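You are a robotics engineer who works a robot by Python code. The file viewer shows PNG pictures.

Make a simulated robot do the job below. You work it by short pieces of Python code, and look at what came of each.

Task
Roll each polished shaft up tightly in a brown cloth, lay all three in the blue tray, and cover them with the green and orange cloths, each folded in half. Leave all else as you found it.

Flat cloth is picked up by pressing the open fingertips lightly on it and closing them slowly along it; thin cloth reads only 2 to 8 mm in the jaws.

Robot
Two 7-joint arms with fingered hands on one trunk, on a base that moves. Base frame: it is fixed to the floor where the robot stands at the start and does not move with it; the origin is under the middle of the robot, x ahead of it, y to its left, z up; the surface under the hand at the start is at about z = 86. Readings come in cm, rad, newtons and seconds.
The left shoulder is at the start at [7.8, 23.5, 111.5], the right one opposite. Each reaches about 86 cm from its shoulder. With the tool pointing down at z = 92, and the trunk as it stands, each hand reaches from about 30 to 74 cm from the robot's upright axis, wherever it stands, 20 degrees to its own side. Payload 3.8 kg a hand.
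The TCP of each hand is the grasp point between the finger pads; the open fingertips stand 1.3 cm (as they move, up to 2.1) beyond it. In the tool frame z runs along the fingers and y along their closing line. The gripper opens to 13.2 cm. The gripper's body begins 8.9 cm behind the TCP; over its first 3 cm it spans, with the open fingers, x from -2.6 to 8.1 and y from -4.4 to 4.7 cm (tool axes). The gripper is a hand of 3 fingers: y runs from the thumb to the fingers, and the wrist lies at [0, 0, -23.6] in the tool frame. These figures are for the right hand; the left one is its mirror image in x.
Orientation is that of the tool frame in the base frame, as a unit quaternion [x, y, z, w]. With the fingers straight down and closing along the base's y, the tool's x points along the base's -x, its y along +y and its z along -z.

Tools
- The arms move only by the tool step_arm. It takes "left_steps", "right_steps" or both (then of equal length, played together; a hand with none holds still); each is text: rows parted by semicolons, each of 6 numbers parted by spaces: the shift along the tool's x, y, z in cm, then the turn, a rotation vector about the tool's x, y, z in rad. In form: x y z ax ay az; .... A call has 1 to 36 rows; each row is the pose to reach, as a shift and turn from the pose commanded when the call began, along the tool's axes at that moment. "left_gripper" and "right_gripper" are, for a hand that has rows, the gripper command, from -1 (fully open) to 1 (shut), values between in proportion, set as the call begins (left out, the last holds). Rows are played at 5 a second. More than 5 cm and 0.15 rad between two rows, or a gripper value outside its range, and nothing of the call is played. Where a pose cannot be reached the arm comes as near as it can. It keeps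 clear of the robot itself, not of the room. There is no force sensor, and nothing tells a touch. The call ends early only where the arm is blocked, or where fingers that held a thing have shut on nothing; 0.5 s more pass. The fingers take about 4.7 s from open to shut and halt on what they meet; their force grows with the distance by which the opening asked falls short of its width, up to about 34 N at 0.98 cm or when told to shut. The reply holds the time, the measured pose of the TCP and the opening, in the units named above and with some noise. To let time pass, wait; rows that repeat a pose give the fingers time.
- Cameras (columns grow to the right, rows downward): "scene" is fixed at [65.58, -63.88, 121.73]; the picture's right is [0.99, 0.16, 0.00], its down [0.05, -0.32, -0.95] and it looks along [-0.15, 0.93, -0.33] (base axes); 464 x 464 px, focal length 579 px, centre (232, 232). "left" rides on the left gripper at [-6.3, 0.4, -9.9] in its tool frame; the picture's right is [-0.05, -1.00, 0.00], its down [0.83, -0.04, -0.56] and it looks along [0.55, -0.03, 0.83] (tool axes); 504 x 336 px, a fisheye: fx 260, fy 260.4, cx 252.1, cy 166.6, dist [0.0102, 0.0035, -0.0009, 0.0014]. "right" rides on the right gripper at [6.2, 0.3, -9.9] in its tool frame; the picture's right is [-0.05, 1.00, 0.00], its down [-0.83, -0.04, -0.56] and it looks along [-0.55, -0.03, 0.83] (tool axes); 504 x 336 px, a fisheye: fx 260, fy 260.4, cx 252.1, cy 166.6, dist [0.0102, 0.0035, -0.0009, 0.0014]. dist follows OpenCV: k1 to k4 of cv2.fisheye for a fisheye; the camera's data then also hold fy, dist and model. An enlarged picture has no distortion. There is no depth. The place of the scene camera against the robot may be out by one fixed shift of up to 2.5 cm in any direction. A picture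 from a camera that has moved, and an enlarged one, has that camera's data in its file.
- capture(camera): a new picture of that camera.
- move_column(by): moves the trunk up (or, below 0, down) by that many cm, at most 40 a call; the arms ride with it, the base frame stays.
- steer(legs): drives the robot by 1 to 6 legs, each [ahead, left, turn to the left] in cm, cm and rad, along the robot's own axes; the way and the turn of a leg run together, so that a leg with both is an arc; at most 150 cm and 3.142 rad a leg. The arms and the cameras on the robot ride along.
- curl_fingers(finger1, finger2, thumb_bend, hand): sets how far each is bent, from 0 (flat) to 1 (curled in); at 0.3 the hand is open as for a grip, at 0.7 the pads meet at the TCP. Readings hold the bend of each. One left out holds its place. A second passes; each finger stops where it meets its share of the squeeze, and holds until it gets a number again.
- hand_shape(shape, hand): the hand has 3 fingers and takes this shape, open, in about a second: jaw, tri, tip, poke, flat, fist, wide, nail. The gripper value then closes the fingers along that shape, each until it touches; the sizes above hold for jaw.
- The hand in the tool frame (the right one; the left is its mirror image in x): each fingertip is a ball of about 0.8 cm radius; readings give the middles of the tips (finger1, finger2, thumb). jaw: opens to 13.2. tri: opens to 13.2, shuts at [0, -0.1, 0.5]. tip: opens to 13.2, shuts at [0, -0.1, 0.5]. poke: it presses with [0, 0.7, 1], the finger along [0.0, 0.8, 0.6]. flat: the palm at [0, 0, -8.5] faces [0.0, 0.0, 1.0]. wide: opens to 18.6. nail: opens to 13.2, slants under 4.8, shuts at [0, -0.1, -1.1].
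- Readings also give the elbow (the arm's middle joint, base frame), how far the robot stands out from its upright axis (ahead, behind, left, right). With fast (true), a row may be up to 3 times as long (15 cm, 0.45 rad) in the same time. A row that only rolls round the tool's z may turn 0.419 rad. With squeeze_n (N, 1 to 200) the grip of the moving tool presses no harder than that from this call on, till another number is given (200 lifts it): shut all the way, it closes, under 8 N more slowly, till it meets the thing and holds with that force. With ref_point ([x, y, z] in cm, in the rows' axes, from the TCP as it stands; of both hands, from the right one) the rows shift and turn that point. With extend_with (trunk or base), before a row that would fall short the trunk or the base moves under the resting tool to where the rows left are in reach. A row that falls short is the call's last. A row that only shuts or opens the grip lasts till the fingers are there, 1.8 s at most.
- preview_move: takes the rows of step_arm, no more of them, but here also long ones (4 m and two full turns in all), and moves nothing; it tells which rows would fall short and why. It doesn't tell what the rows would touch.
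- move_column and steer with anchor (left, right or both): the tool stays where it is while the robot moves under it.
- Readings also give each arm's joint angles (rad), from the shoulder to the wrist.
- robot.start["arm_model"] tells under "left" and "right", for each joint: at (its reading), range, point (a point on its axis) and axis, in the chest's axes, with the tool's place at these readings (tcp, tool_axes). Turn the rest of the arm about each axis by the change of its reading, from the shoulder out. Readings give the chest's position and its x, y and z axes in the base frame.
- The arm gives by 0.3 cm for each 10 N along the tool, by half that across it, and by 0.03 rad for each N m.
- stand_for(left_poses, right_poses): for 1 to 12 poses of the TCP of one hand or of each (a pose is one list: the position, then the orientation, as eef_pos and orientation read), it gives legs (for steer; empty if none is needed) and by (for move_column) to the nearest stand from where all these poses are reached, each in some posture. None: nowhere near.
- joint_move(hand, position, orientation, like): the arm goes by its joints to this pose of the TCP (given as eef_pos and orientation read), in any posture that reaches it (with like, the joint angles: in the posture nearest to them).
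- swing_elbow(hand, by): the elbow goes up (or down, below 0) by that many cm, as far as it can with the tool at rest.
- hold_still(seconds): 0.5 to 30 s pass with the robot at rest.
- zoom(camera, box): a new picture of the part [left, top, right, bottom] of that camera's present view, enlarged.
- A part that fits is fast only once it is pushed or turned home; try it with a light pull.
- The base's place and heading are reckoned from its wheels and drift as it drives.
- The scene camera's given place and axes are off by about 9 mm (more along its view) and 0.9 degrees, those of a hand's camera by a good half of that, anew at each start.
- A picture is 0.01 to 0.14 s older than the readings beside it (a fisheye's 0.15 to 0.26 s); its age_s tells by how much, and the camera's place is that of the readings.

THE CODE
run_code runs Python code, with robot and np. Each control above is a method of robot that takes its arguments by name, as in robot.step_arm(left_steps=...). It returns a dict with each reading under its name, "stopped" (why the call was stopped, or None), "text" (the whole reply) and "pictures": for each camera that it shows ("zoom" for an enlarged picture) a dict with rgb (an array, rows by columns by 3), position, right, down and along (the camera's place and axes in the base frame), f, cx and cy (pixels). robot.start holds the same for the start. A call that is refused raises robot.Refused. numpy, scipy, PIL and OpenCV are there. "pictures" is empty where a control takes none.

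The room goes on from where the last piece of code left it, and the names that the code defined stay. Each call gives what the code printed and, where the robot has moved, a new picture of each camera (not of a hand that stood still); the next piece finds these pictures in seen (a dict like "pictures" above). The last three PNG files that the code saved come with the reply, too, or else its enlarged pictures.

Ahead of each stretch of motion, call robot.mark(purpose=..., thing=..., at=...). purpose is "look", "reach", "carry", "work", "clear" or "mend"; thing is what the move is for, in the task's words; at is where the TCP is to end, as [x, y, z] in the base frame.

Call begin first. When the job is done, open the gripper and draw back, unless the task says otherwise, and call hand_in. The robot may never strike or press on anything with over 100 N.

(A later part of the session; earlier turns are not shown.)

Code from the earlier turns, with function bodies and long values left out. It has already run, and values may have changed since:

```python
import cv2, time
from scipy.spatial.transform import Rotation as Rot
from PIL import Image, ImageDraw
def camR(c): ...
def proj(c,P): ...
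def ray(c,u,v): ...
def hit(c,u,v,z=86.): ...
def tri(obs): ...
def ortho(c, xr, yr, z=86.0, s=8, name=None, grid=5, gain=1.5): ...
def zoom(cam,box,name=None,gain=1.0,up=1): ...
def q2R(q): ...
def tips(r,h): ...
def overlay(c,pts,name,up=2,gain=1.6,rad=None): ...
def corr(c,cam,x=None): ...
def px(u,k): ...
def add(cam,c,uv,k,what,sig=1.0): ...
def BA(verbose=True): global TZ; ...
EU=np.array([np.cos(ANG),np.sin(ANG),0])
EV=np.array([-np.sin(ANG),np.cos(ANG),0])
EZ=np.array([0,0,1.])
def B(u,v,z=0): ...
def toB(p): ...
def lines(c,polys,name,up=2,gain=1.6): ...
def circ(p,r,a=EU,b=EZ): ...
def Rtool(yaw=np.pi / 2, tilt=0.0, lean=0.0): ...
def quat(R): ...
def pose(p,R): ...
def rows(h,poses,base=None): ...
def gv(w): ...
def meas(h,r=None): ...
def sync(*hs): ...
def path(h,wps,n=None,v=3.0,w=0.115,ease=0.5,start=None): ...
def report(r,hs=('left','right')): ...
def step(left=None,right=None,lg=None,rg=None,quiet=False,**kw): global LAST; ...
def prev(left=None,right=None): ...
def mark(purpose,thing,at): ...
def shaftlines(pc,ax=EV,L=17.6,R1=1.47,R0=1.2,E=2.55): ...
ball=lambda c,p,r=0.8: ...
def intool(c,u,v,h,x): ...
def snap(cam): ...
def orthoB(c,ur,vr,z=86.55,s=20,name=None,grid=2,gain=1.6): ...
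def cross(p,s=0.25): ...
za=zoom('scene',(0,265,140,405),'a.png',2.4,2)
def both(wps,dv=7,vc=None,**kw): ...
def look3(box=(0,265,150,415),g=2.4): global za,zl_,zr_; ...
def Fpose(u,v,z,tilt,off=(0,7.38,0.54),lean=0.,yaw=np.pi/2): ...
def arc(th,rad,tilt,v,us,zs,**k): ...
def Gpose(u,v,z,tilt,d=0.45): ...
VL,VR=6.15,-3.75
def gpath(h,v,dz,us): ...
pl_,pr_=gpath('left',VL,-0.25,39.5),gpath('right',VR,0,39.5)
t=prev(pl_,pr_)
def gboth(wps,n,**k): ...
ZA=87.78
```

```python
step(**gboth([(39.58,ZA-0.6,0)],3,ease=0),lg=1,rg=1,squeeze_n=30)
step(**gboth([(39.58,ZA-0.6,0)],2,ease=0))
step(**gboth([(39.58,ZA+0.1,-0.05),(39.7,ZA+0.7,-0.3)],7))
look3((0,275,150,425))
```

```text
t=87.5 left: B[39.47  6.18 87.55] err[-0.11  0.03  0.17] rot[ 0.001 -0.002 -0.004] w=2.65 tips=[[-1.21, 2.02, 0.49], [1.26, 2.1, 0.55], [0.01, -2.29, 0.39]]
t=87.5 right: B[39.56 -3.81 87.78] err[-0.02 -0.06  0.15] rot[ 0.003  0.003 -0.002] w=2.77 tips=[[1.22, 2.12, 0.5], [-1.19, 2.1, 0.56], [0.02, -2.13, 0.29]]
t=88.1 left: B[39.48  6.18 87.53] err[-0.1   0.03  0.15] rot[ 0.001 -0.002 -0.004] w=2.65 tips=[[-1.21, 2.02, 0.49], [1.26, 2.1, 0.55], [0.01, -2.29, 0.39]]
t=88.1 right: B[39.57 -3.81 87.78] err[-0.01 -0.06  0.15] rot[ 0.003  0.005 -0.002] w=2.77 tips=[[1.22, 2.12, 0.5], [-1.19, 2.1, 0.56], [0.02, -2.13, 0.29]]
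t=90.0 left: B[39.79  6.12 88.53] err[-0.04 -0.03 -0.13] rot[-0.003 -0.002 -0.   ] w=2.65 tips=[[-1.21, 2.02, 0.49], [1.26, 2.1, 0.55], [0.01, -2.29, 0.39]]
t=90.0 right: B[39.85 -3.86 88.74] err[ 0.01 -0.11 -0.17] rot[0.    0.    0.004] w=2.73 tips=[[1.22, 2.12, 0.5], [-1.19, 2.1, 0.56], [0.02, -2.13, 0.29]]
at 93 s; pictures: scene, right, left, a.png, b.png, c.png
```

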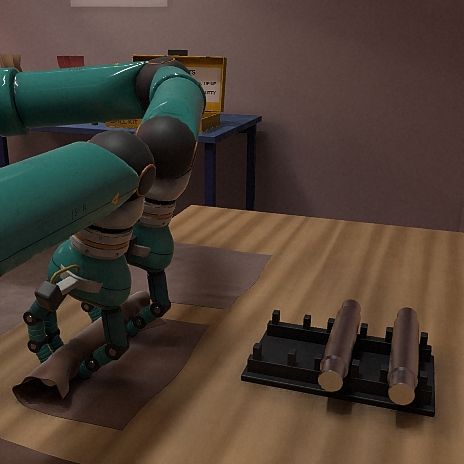

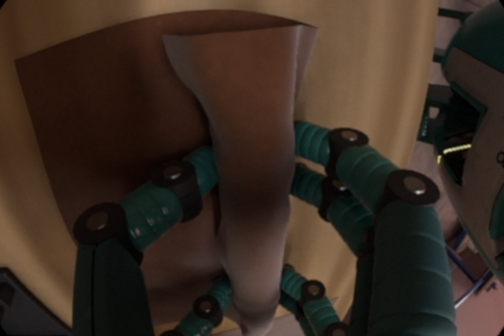

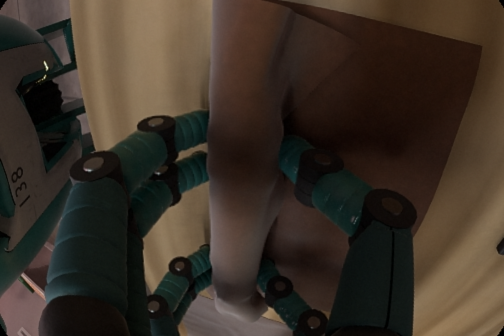

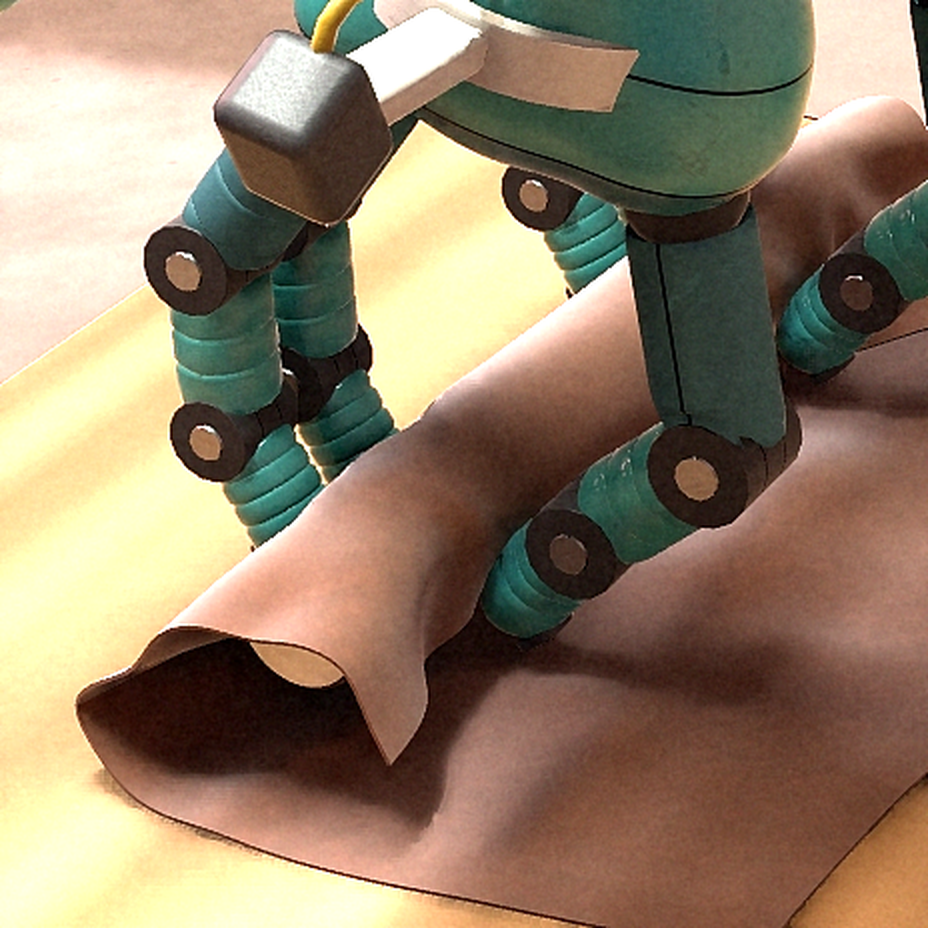

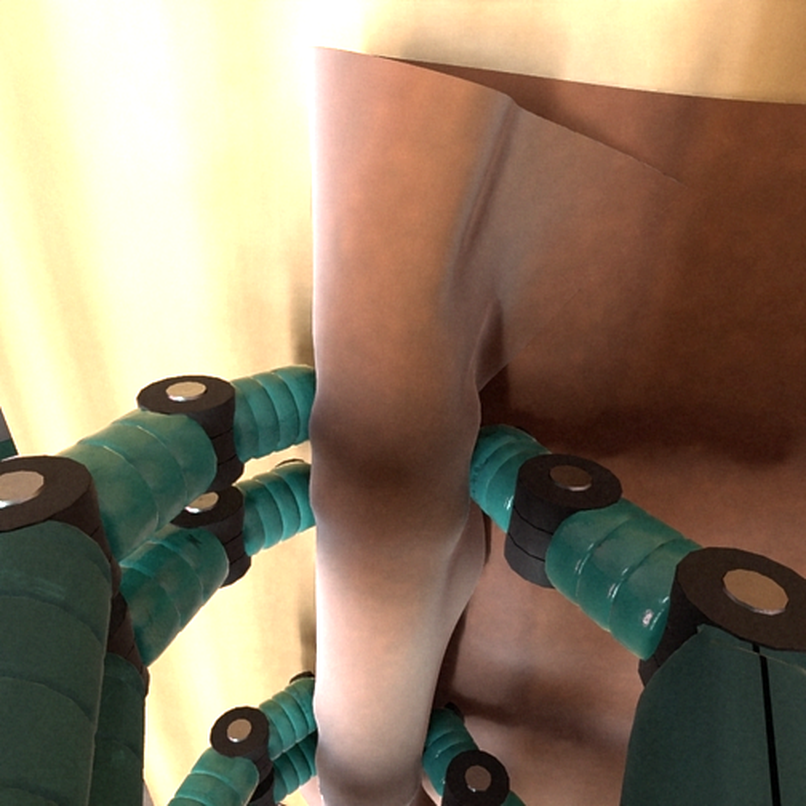

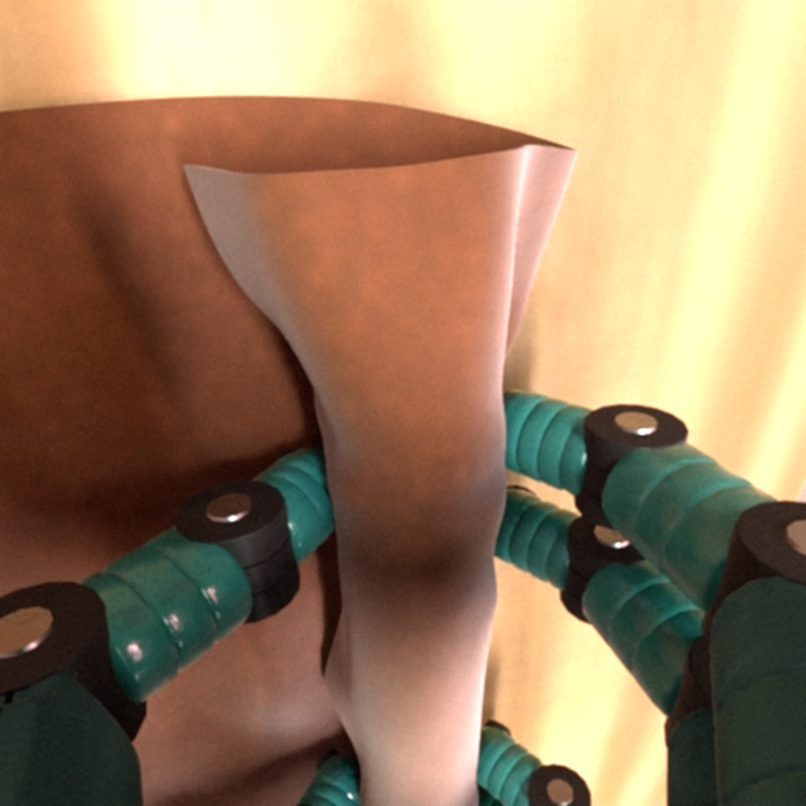

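```python
mark('work','polished shaft in brown cloth',Gpose(40.8,VR,ZA-0.35,-0.14)[0])
step(**gboth([(39.8,ZA+0.45,-0.4),(40.3,ZA+0.0,-0.27),(40.8,ZA-0.3,-0.14)],8))
look3((0,275,150,425))
```

```text
t=95.4 left: B[40.75  6.19 87.65] err[-0.12  0.04 -0.03] rot[-0.     0.002 -0.003] w=2.64 tips=[[-1.21, 2.02, 0.49], [1.26, 2.1, 0.55], [0.01, -2.29, 0.39]]
t=95.4 right: B[40.84 -3.83 87.97] err[-0.02 -0.08  0.04] rot[ 0.001  0.003 -0.001] w=2.76 tips=[[1.22, 2.12, 0.5], [-1.25, 2.04, 0.64], [-0.01, -1.97, 0.22]]
at 97 s; pictures: scene, right, left, a.png, b.png, c.png
```

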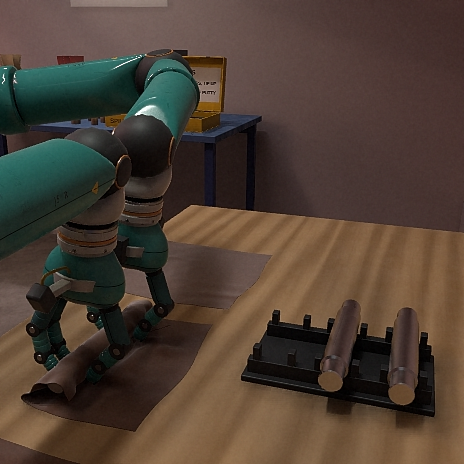

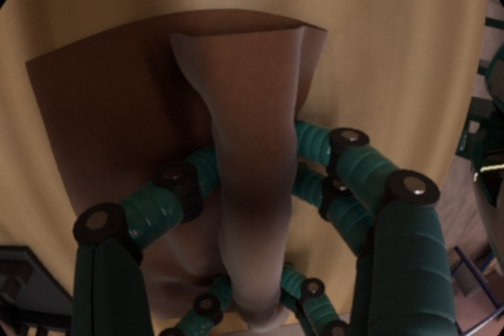

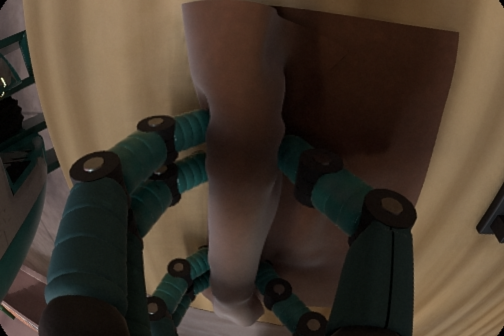

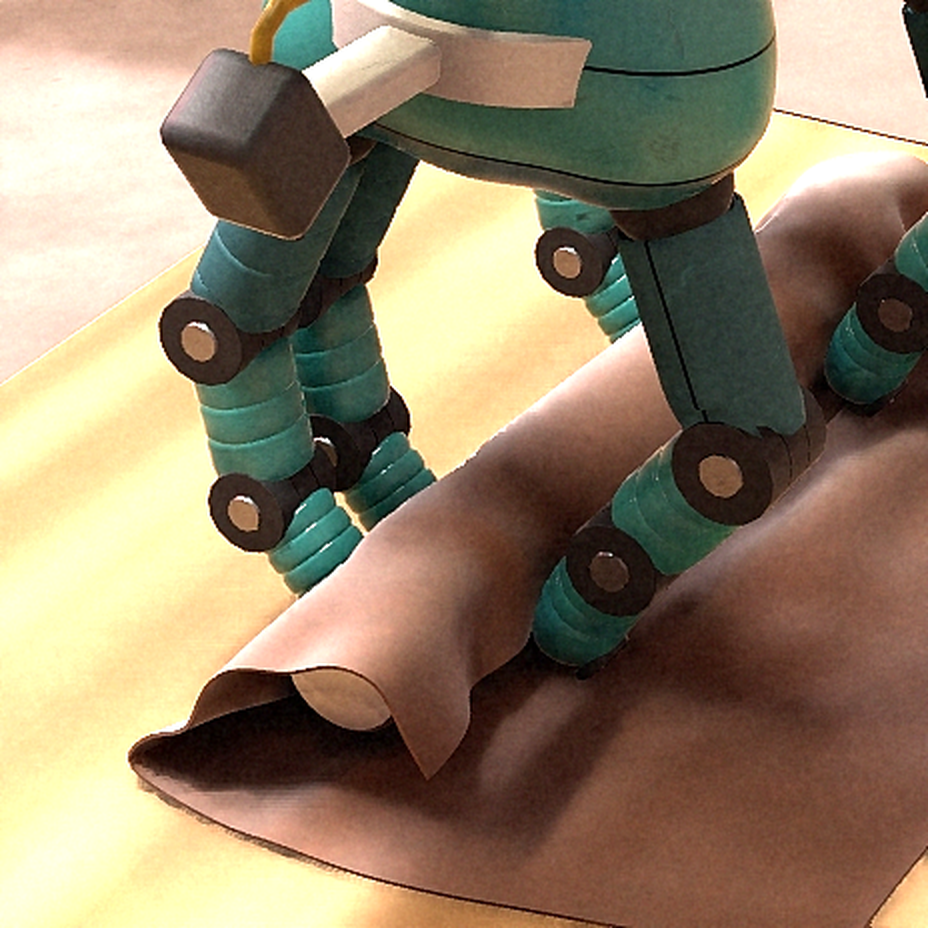

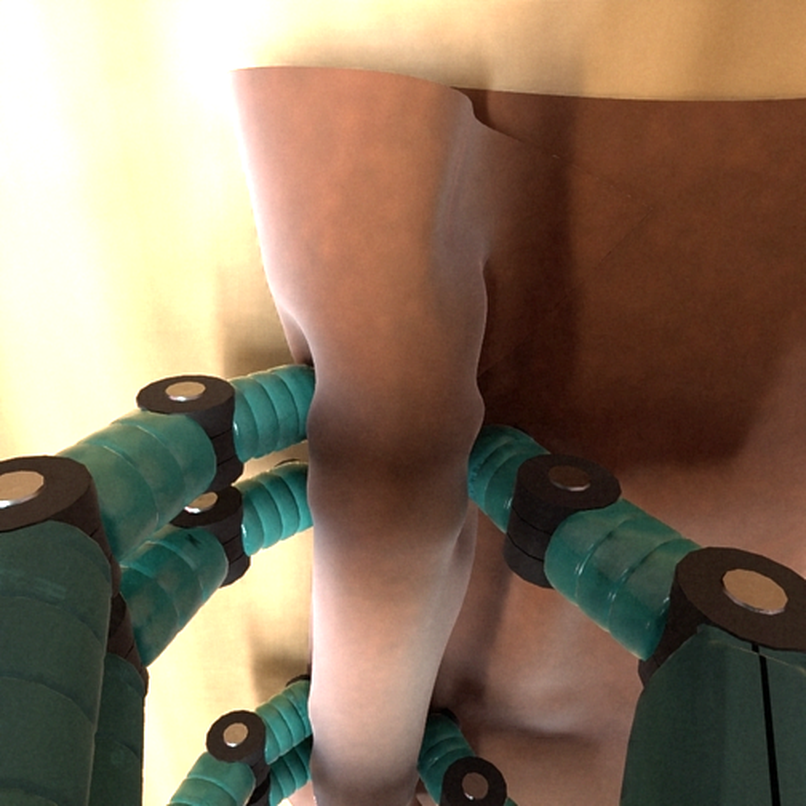

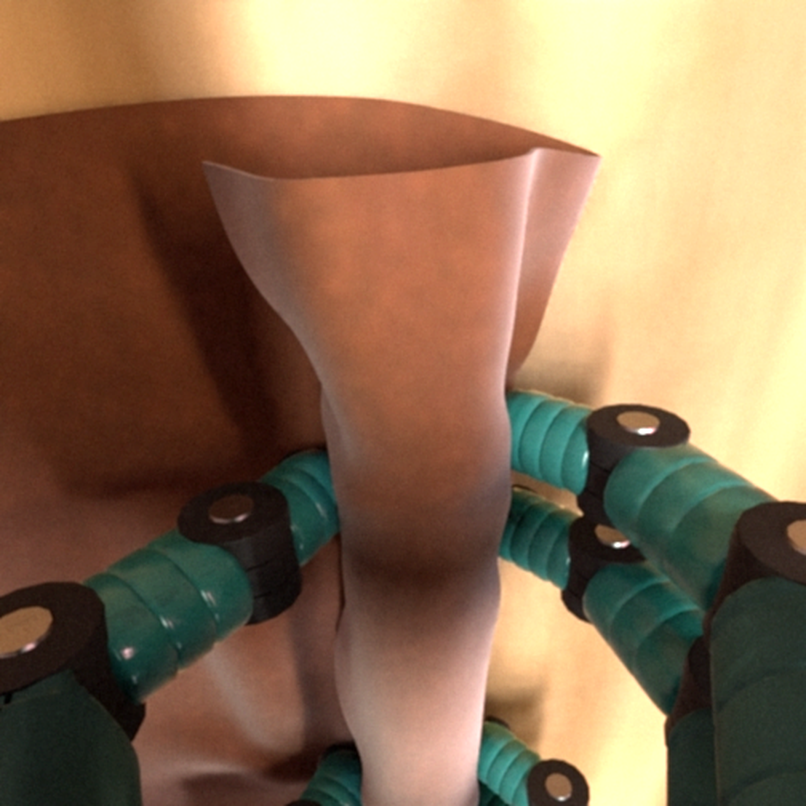

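```python
step(**gboth([(40.8,ZA-0.25,-0.12)],2),lg=gv(3.7),rg=gv(3.7))
W=10.0; FO=(0,5.78,0.52)
def fboth(wps,n,du=-0.1,**k):
    return dict(left=path('left',[Fpose(u+du,VL,z-0.25,t,FO) for u,z,t in wps],n=n,**k),right=path('right',[Fpose(u,VR,z,t,FO) for u,z,t in wps],n=n,**k))
def TCPuz(u,z,t): 
    R=Rtool(tilt=t); return (B(u,0,z),R)
us=40.85
pl_=path('left',[Gpose(40.8,VL,ZA+1.2-0.25,0.0),Gpose(41.8,VL,ZA+3.2-0.25,0.15),Fpose(us-2.1-0.1,VL,ZA+2.0-0.25,0.28,FO)],n=14)
pr_=path('right',[Gpose(40.85,VR,ZA+1.2,0.0),Gpose(41.9,VR,ZA+3.2,0.15),Fpose(us-2.1,VR,ZA+2.0,0.28,FO)],n=14)
t=prev(pl_,pr_)
step(left=pl_,right=pr_,lg=gv(W),rg=gv(W))
look3((10,275,170,435))
```

```text
t=97.7 left: B[40.78  6.12 87.81] err[-0.08 -0.03  0.08] rot[-0.004  0.003 -0.003] w=3.78 tips=[[-1.23, 2.74, 0.5], [1.2, 2.6, 0.52], [0.05, -2.76, 0.33]]
t=97.7 right: B[40.82 -3.76 88.12] err[-0.03 -0.01  0.14] rot[ 0.001 -0.001  0.001] w=3.61 tips=[[1.22, 2.67, 0.43], [-1.16, 2.69, 0.51], [0.01, -2.65, 0.44]]
every row is in reach
t=100.9 left: B[43.98  6.18 91.66] err[-0.08  0.03  0.03] rot[ 0.001  0.004 -0.002] w=9.91 tips=[[-1.21, 5.76, 0.66], [1.2, 5.71, 0.59], [0.07, -5.93, 0.51]]
t=100.9 right: B[44.22 -3.76 91.86] err[ 0.06 -0.01 -0.02] rot[-0.002 -0.002 -0.002] w=10.03 tips=[[1.16, 5.67, 0.54], [-1.18, 5.79, 0.54], [0.02, -5.9, 0.42]]
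at 101 s; pictures: scene, right, left, a.png, b.png, c.png
```

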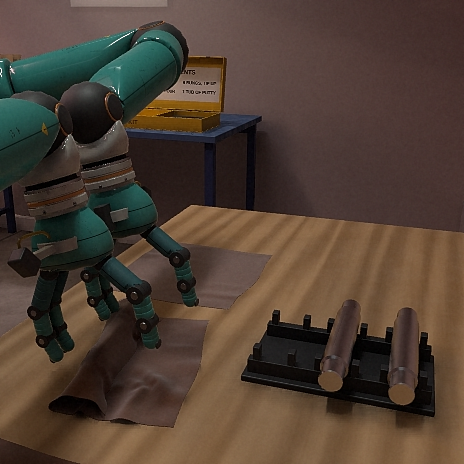

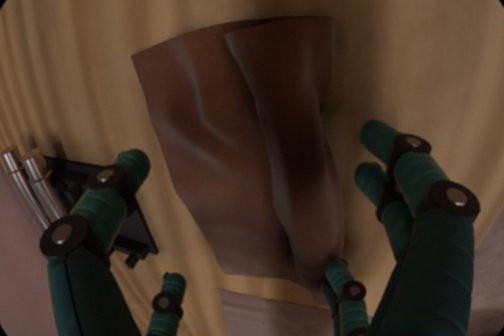

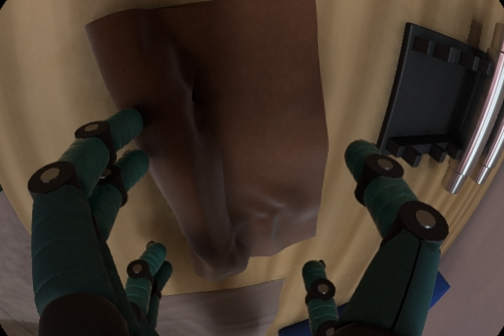

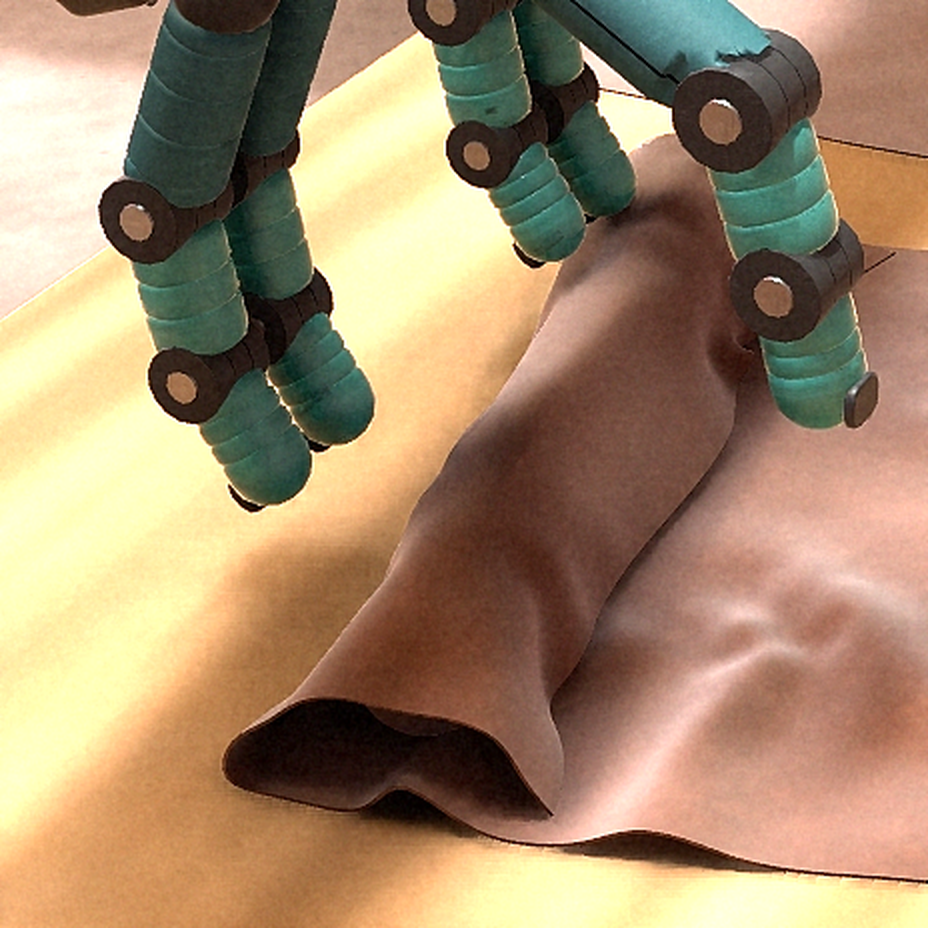

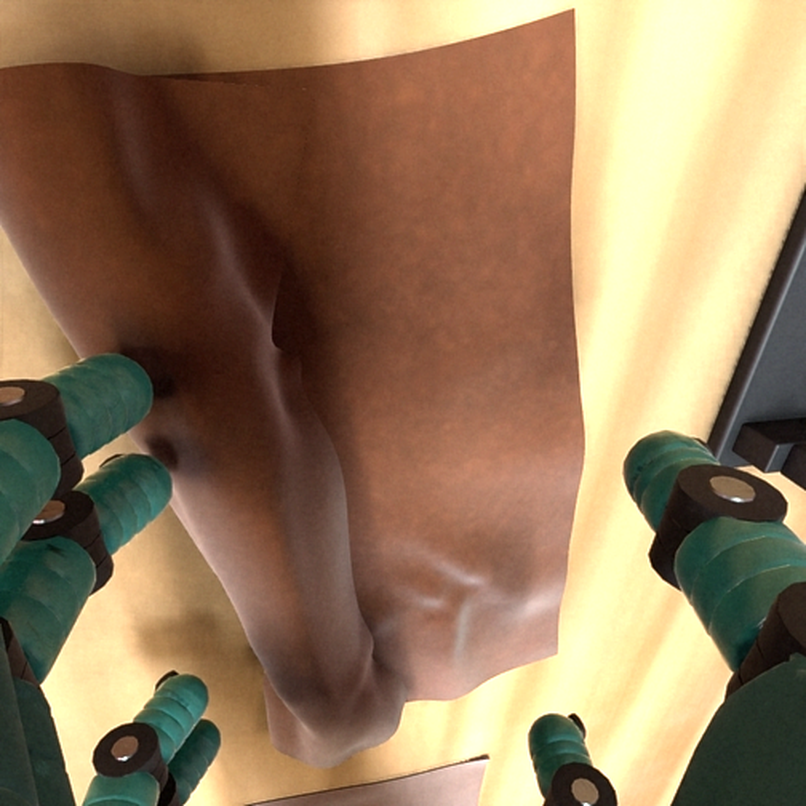

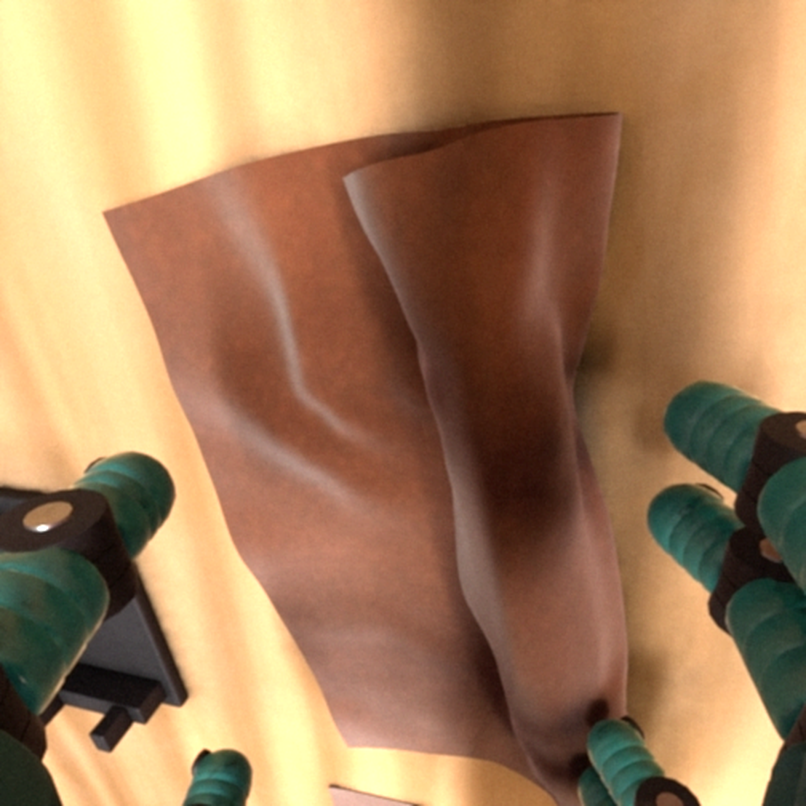

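```python
sl=zoom('left',(40,0,376,336)); sr=zoom('right',(110,0,446,336)); ss=zoom('scene',(20,265,220,464))
def trip(ur,vr,z,name,cams,s=18,gain=2.4):
    ims=[orthoB(c,ur,vr,z=z+dz,s=s,gain=gain) for c,dz in cams]
    W_=Image.new('RGB',(ims[0].width,sum(i.height for i in ims)))
    y=0
    for i in ims: W_.paste(i,(0,y)); y+=i.height
    W_.save(name)
cams=[(corr(sl,'left'),-0.25),(corr(sr,'right'),0),(corr(ss,'scene'),0.1)]
trip((35,56),(-14,18),86.4,'a.png',cams,s=20)
trip((35,50),(-14,18),87.8,'b.png',cams,s=26)
zoom('scene',(45,300,175,430),'c.png',2.4,2);
```

```text
at 101 s; pictures: a.png, b.png, c.png
```

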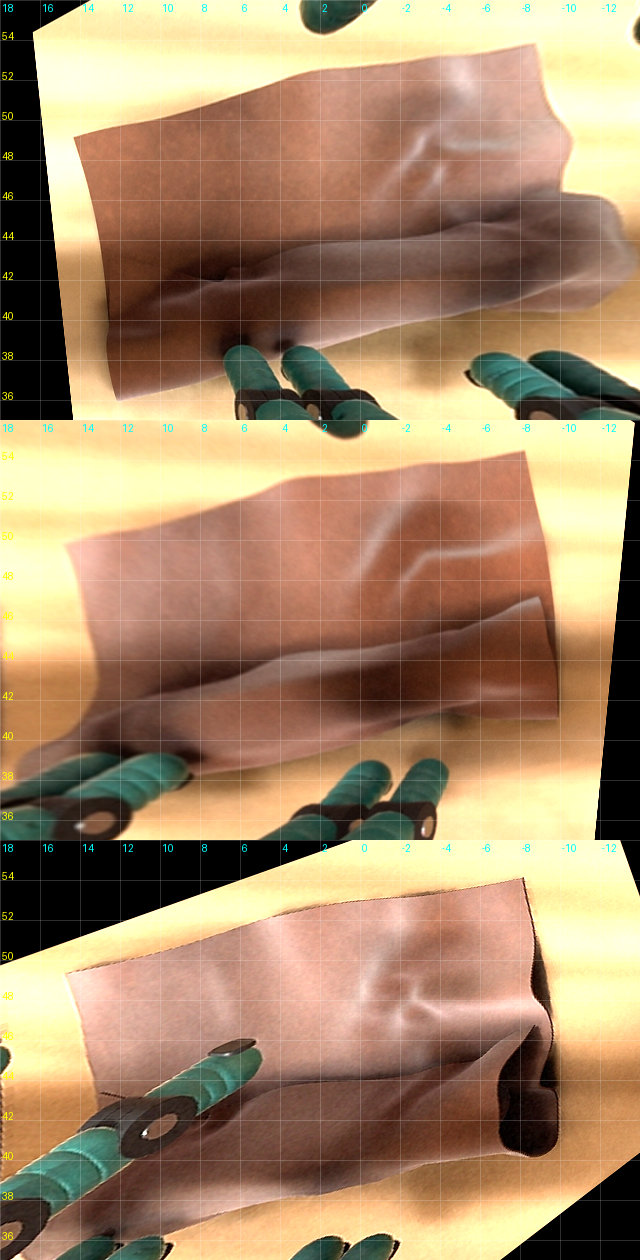

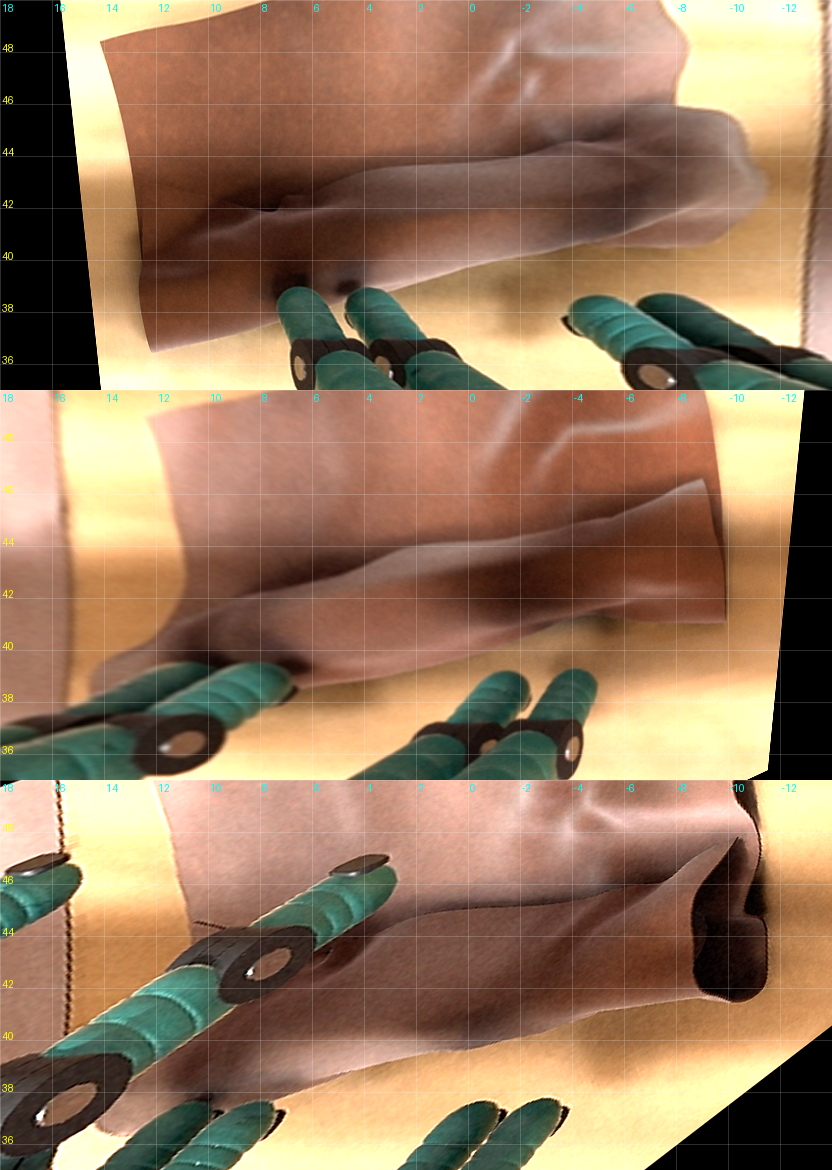

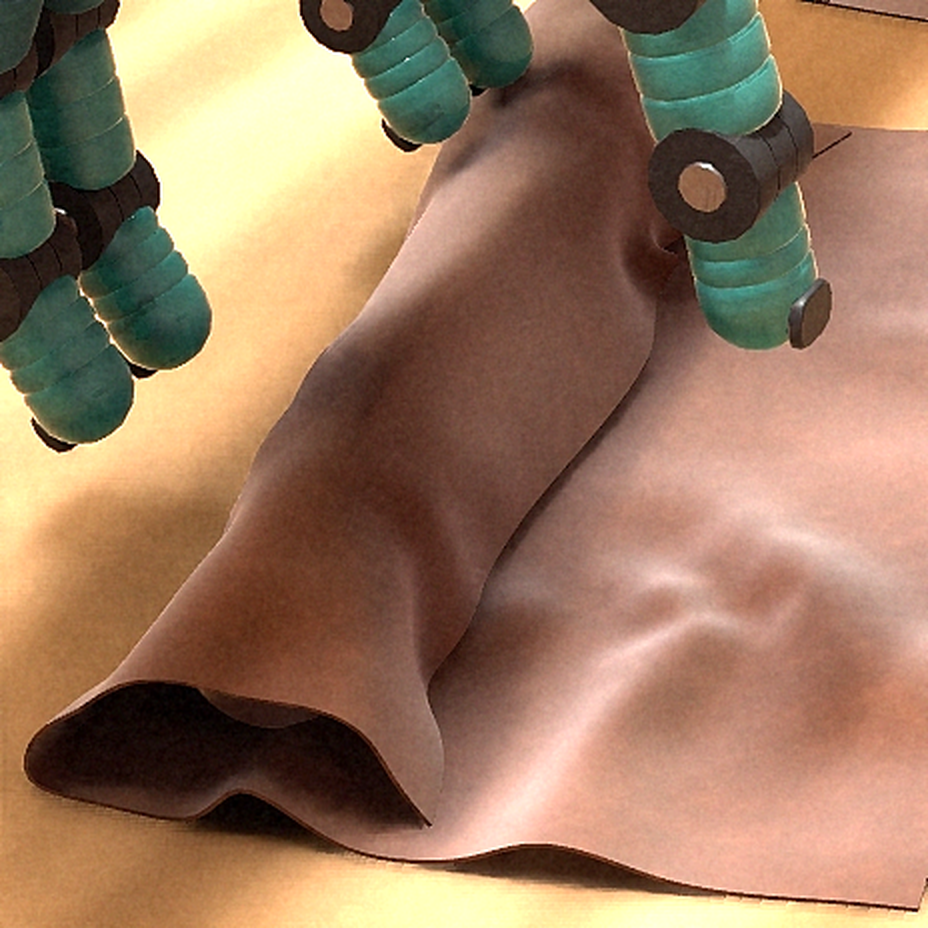

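```python
RF=dict(u=42.0,v=1.35,yaw=np.radians(14))
OFF={'left':B(-0.1,0,-0.25),'right':np.zeros(3)}
def Rp(h,a,b,z,tilt,off=(0,0,0.45),lean=0.):
    y=RF['yaw']; Rz=Rot.from_rotvec(y*EZ).as_matrix()
    R=Rz@Rtool(tilt=tilt,lean=lean)
    return (B(RF['u'],RF['v'],z)+Rz@B(a,b)+OFF[h]-R@np.array(off),R)
HB=4.95
def rboth(wps,n,off=None,hb=None,**k):
    off=FO if off is None else off; hb=HB if hb is None else hb
    return {h:path(h,[Rp(h,a,sg*hb,z,t,off) for a,z,t in wps],n=n,**k) for h,sg in(('left',1),('right',-1))}
def stroke(a0,th0,th1,za,rad,t0,t1,K=2.4,m=7,ths=None):
    ths=th0 if ths is None else ths
    out=[]
    for th,t in zip(np.radians(np.linspace(th0,th1,m)),np.linspace(t0,t1,m)):
        s=K*(th-np.radians(ths)); r=rad+0.12*np.clip(th/0.5,0,1)
        out.append((a0+s+r*np.sin(th),za+r*np.cos(th),t))
    return out
mark('work','polished shaft in brown cloth',Rp('right',5.3,-HB,ZA+1.7,0.2,FO)[0])
wp=[(-2.35,ZA+1.85,0.28)]+stroke(0,-50,0,ZA,2.2,0.28,0.24,m=5)
P=rboth(wp,18,v=1.0,ease=0.3)
t=prev(**P)
if 'every row' in t: step(**P); look3((30,275,190,435))
```

```text
every row is in reach
t=105.0 left: B[47.93  7.99 91.62] err[-0.13 -0.    0.01] rot[-0.004 -0.001 -0.002] w=9.92 tips=[[-1.21, 5.76, 0.66], [1.19, 5.76, 0.6], [0.07, -5.93, 0.51]]
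t=105.0 right: B[50.54 -1.61 91.94] err[-0.02  0.01  0.08] rot[0.004 0.005 0.001] w=9.99 tips=[[1.25, 5.77, 0.49], [-1.18, 5.79, 0.54], [0.02, -5.9, 0.42]]
at 105 s; pictures: scene, right, left, a.png, b.png, c.png
```

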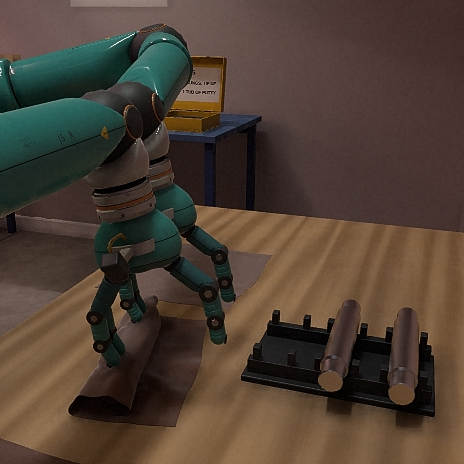

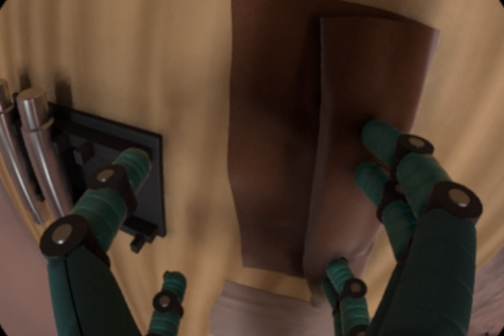

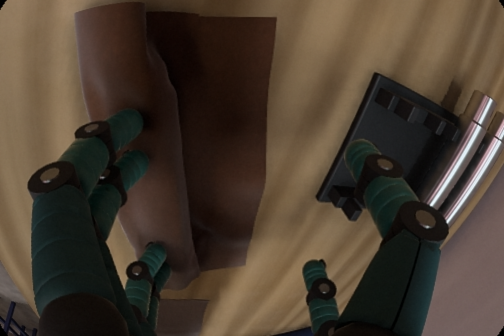

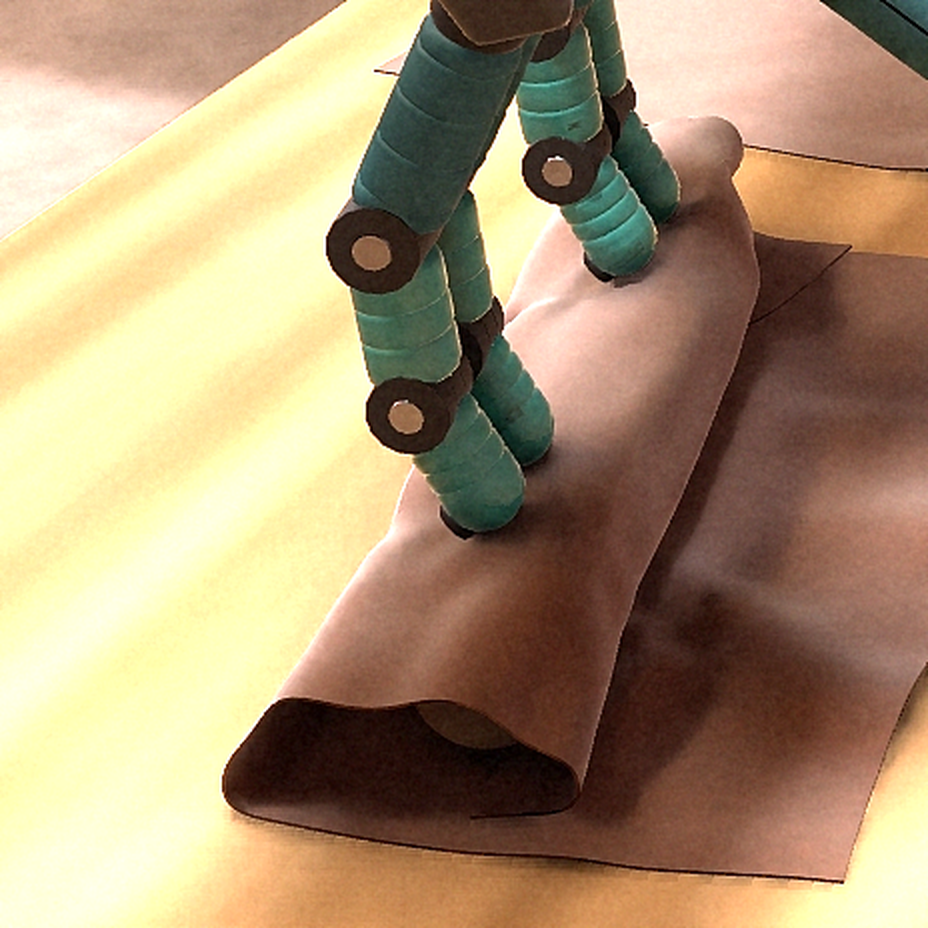

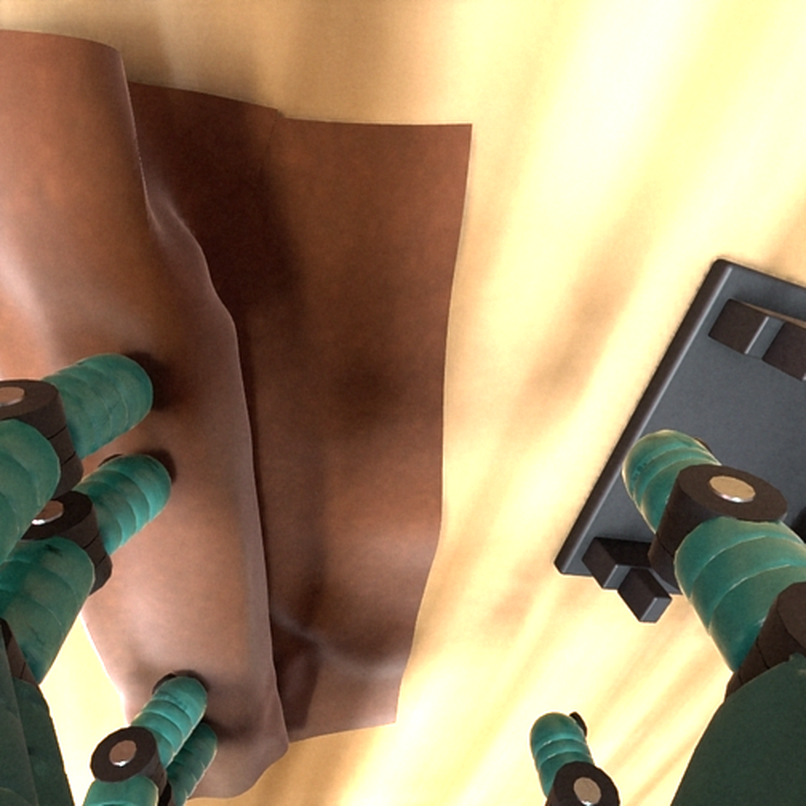

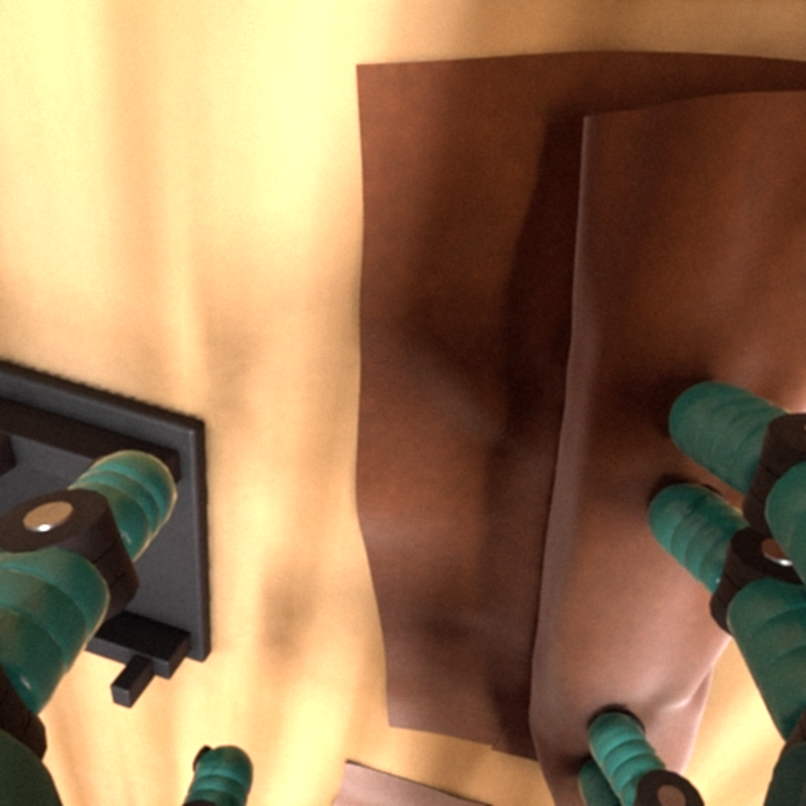

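```python
def toR(p):
    q=toB(p)-np.array([RF['u'],RF['v'],0]); return q@Rot.from_rotvec(RF['yaw']*EZ).as_matrix()
def orthoR(c,ar,br,z,s=24,gain=2.4,grid=2):
    as_=np.arange(ar[1],ar[0],-1/s); bs=np.arange(br[1],br[0],-1/s)
    A_,B_=np.meshgrid(as_,bs,indexing='ij'); Rz=Rot.from_rotvec(RF['yaw']*EZ).as_matrix()
    uv=proj(c,B(RF['u'],RF['v'],z)+A_.reshape(-1,1)*(Rz@EU)+B_.reshape(-1,1)*(Rz@EV)); uv=np.nan_to_num(uv,nan=-10)
    im=cv2.remap(c['rgb'],uv[:,0].reshape(A_.shape).astype(np.float32),uv[:,1].reshape(A_.shape).astype(np.float32),cv2.INTER_CUBIC)
    I=Image.fromarray(np.clip(im.astype(float)*gain,0,255).astype(np.uint8)); D=ImageDraw.Draw(I,'RGBA')
    for x in range(int(np.ceil(ar[0]/grid))*grid,int(ar[1])+1,grid):
        r=(ar[1]-x)*s; D.line([(0,r),(I.width,r)],fill=(255,255,255,55)); D.text((2,r-10),str(x),fill=(0,0,255,255))
    for y in range(int(np.ceil(br[0]/grid))*grid,int(br[1])+1,grid):
        r=(br[1]-y)*s; D.line([(r,0),(r,I.height)],fill=(255,255,255,55)); D.text((r+2,2),str(y),fill=(0,0,255,255))
    return I
def stack(ims,name):
    W_=Image.new('RGB',(max(i.width for i in ims),sum(i.height for i in ims))); y=0
    for i in ims: W_.paste(i,(0,y)); y+=i.height
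    W_.save(name)
def hcam(h,box=None):
    c=corr(zoom(h,box or ((20,0,356,336) if h=='left' else (148,0,484,336))),h); c['position']=c['position']-OFF[h]; return c
def rollmap(ar,z,name,s=28): 
    stack([orthoR(hcam(h),ar,(-15,15),z,s=s) for h in('left','right')],name)
rollmap((-4,13),ZA,'a.png')
cs=corr(za,'scene')
print('shaft end',toR(hit(cs,470/2,693/2,87.9)))
# profile of the right end: intersect rays with the plane b=-11.6
def onplane(c,u,v,b):
    o=toR(c['position']); d=toR(c['position']+ray(c,u,v))-o; return o+d*(b-o[1])/d[1]
print('far corner',toR(hit(cs,843/2,880/2,86.5)))
pts=[(843,880),(560,857),(300,823),(240,810),(224,780),(250,730),(283,700),(360,708),(430,700),(500,725),(578,770),(565,805),(472,817)]
b0=toR(hit(cs,843/2,880/2,86.5))[1]
Q=np.array([onplane(cs,u/2,v/2,b0) for u,v in pts]); print(Q.round(2)); print(np.cumsum(np.linalg.norm(np.diff(Q,axis=0),axis=1)).round(1))
zoom('scene',(62,375,142,455),'b.png',3.5,2);
```

```text
shaft end [ 2.4290028  -9.27657355 87.9       ]
far corner [  9.66530445 -12.02664036  86.5       ]
[[  9.67 -12.03  86.5 ]
 [  4.72 -12.03  86.61]
 [  0.14 -12.03  86.98]
 [ -0.91 -12.03  87.18]
 [ -1.15 -12.03  87.77]
 [ -0.61 -12.03  88.83]
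 [  0.02 -12.03  89.47]
 [  1.36 -12.03  89.4 ]
 [  2.6  -12.03  89.65]
 [  3.79 -12.03  89.23]
 [  5.11 -12.03  88.41]
 [  4.85 -12.03  87.69]
 [  3.2  -12.03  87.32]]
[ 5.   9.5 10.6 11.3 12.4 13.3 14.7 15.9 17.2 18.8 19.5 21.2]
at 105 s; pictures: a.png, b.png
```

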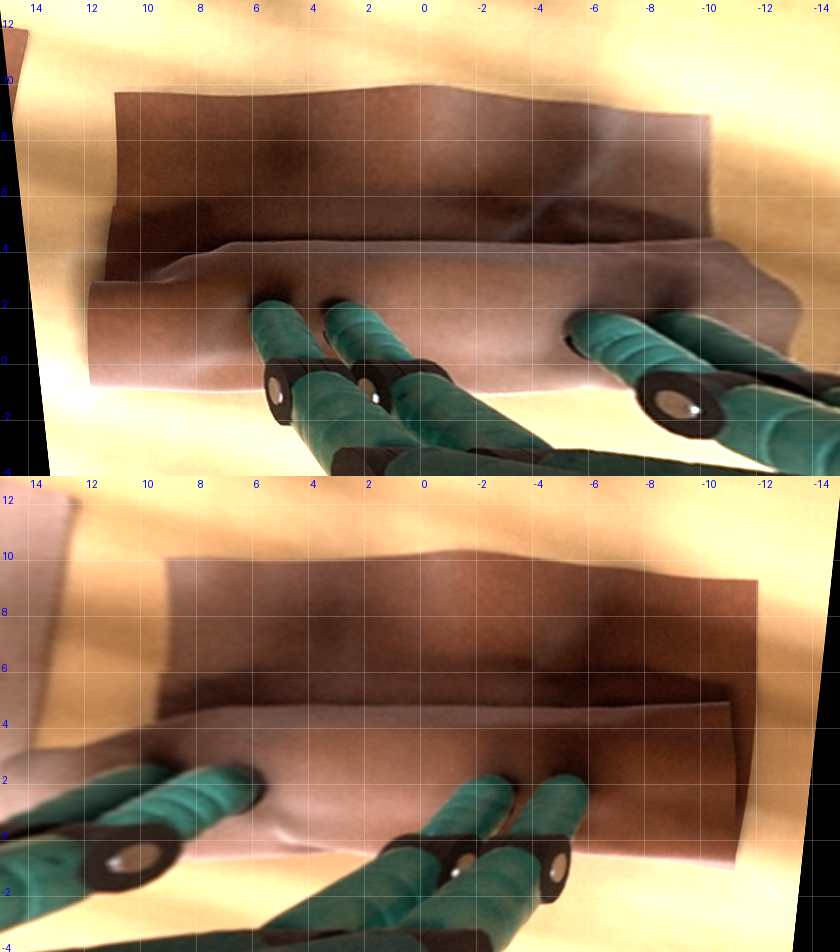

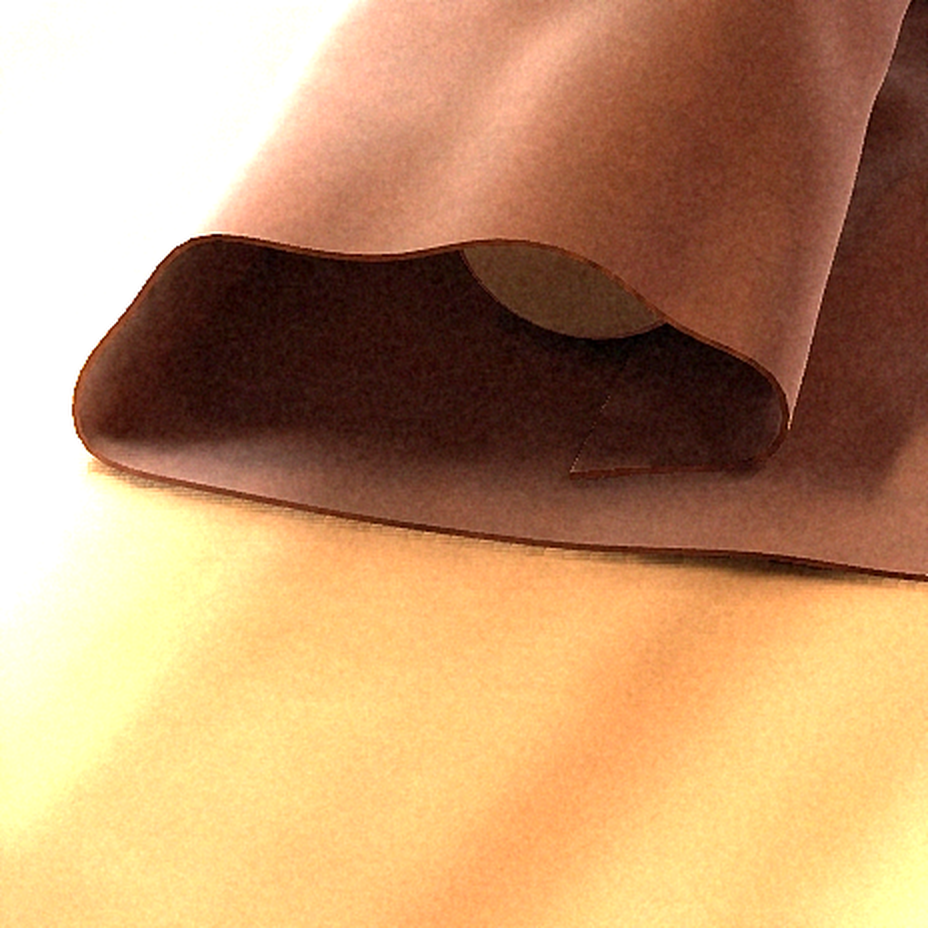

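```python
TO=(0,-5.9,0.45)
mark('work','polished shaft in brown cloth',Rp('right',0.8,-HB,ZA-0.25,0,TO)[0])
P={h:path(h,[Rp(h,1.7,sg*HB,ZA+3.6,0.2,FO),Rp(h,-2.5,sg*HB,ZA+3.8,0.08,FO),Rp(h,6.8,sg*HB,ZA+1.6,0.0,TO),Rp(h,6.3,sg*HB,ZA-0.2,0.0,TO),Rp(h,4.7,sg*HB,ZA-0.25,0.0,TO)],n=16,ease=0.3) for h,sg in(('left',1),('right',-1))}
for h,sg in(('left',1),('right',-1)): P[h]+=path(h,[Rp(h,0.9,sg*HB,ZA-0.25,0.0,TO)],n=14,ease=0.2,start=P[h][-1])
t=prev(**P)
if 'every row' in t: step(**P); look3((10,285,170,445))
```

```text
every row is in reach
t=111.3 left: B[35.77  4.94 87.8 ] err[-0.08 -0.    0.07] rot[-0.002  0.004  0.   ] w=9.92 tips=[[-1.21, 5.76, 0.66], [1.19, 5.76, 0.6], [0.06, -6.05, 0.45]]
t=111.3 right: B[38.37 -4.71 87.97] err[ 0.03 -0.04 -0.01] rot[-0.001  0.001  0.003] w=9.97 tips=[[1.25, 5.77, 0.49], [-1.18, 5.79, 0.54], [0.02, -5.9, 0.42]]
at 111 s; pictures: scene, right, left, a.png, b.png, c.png
```

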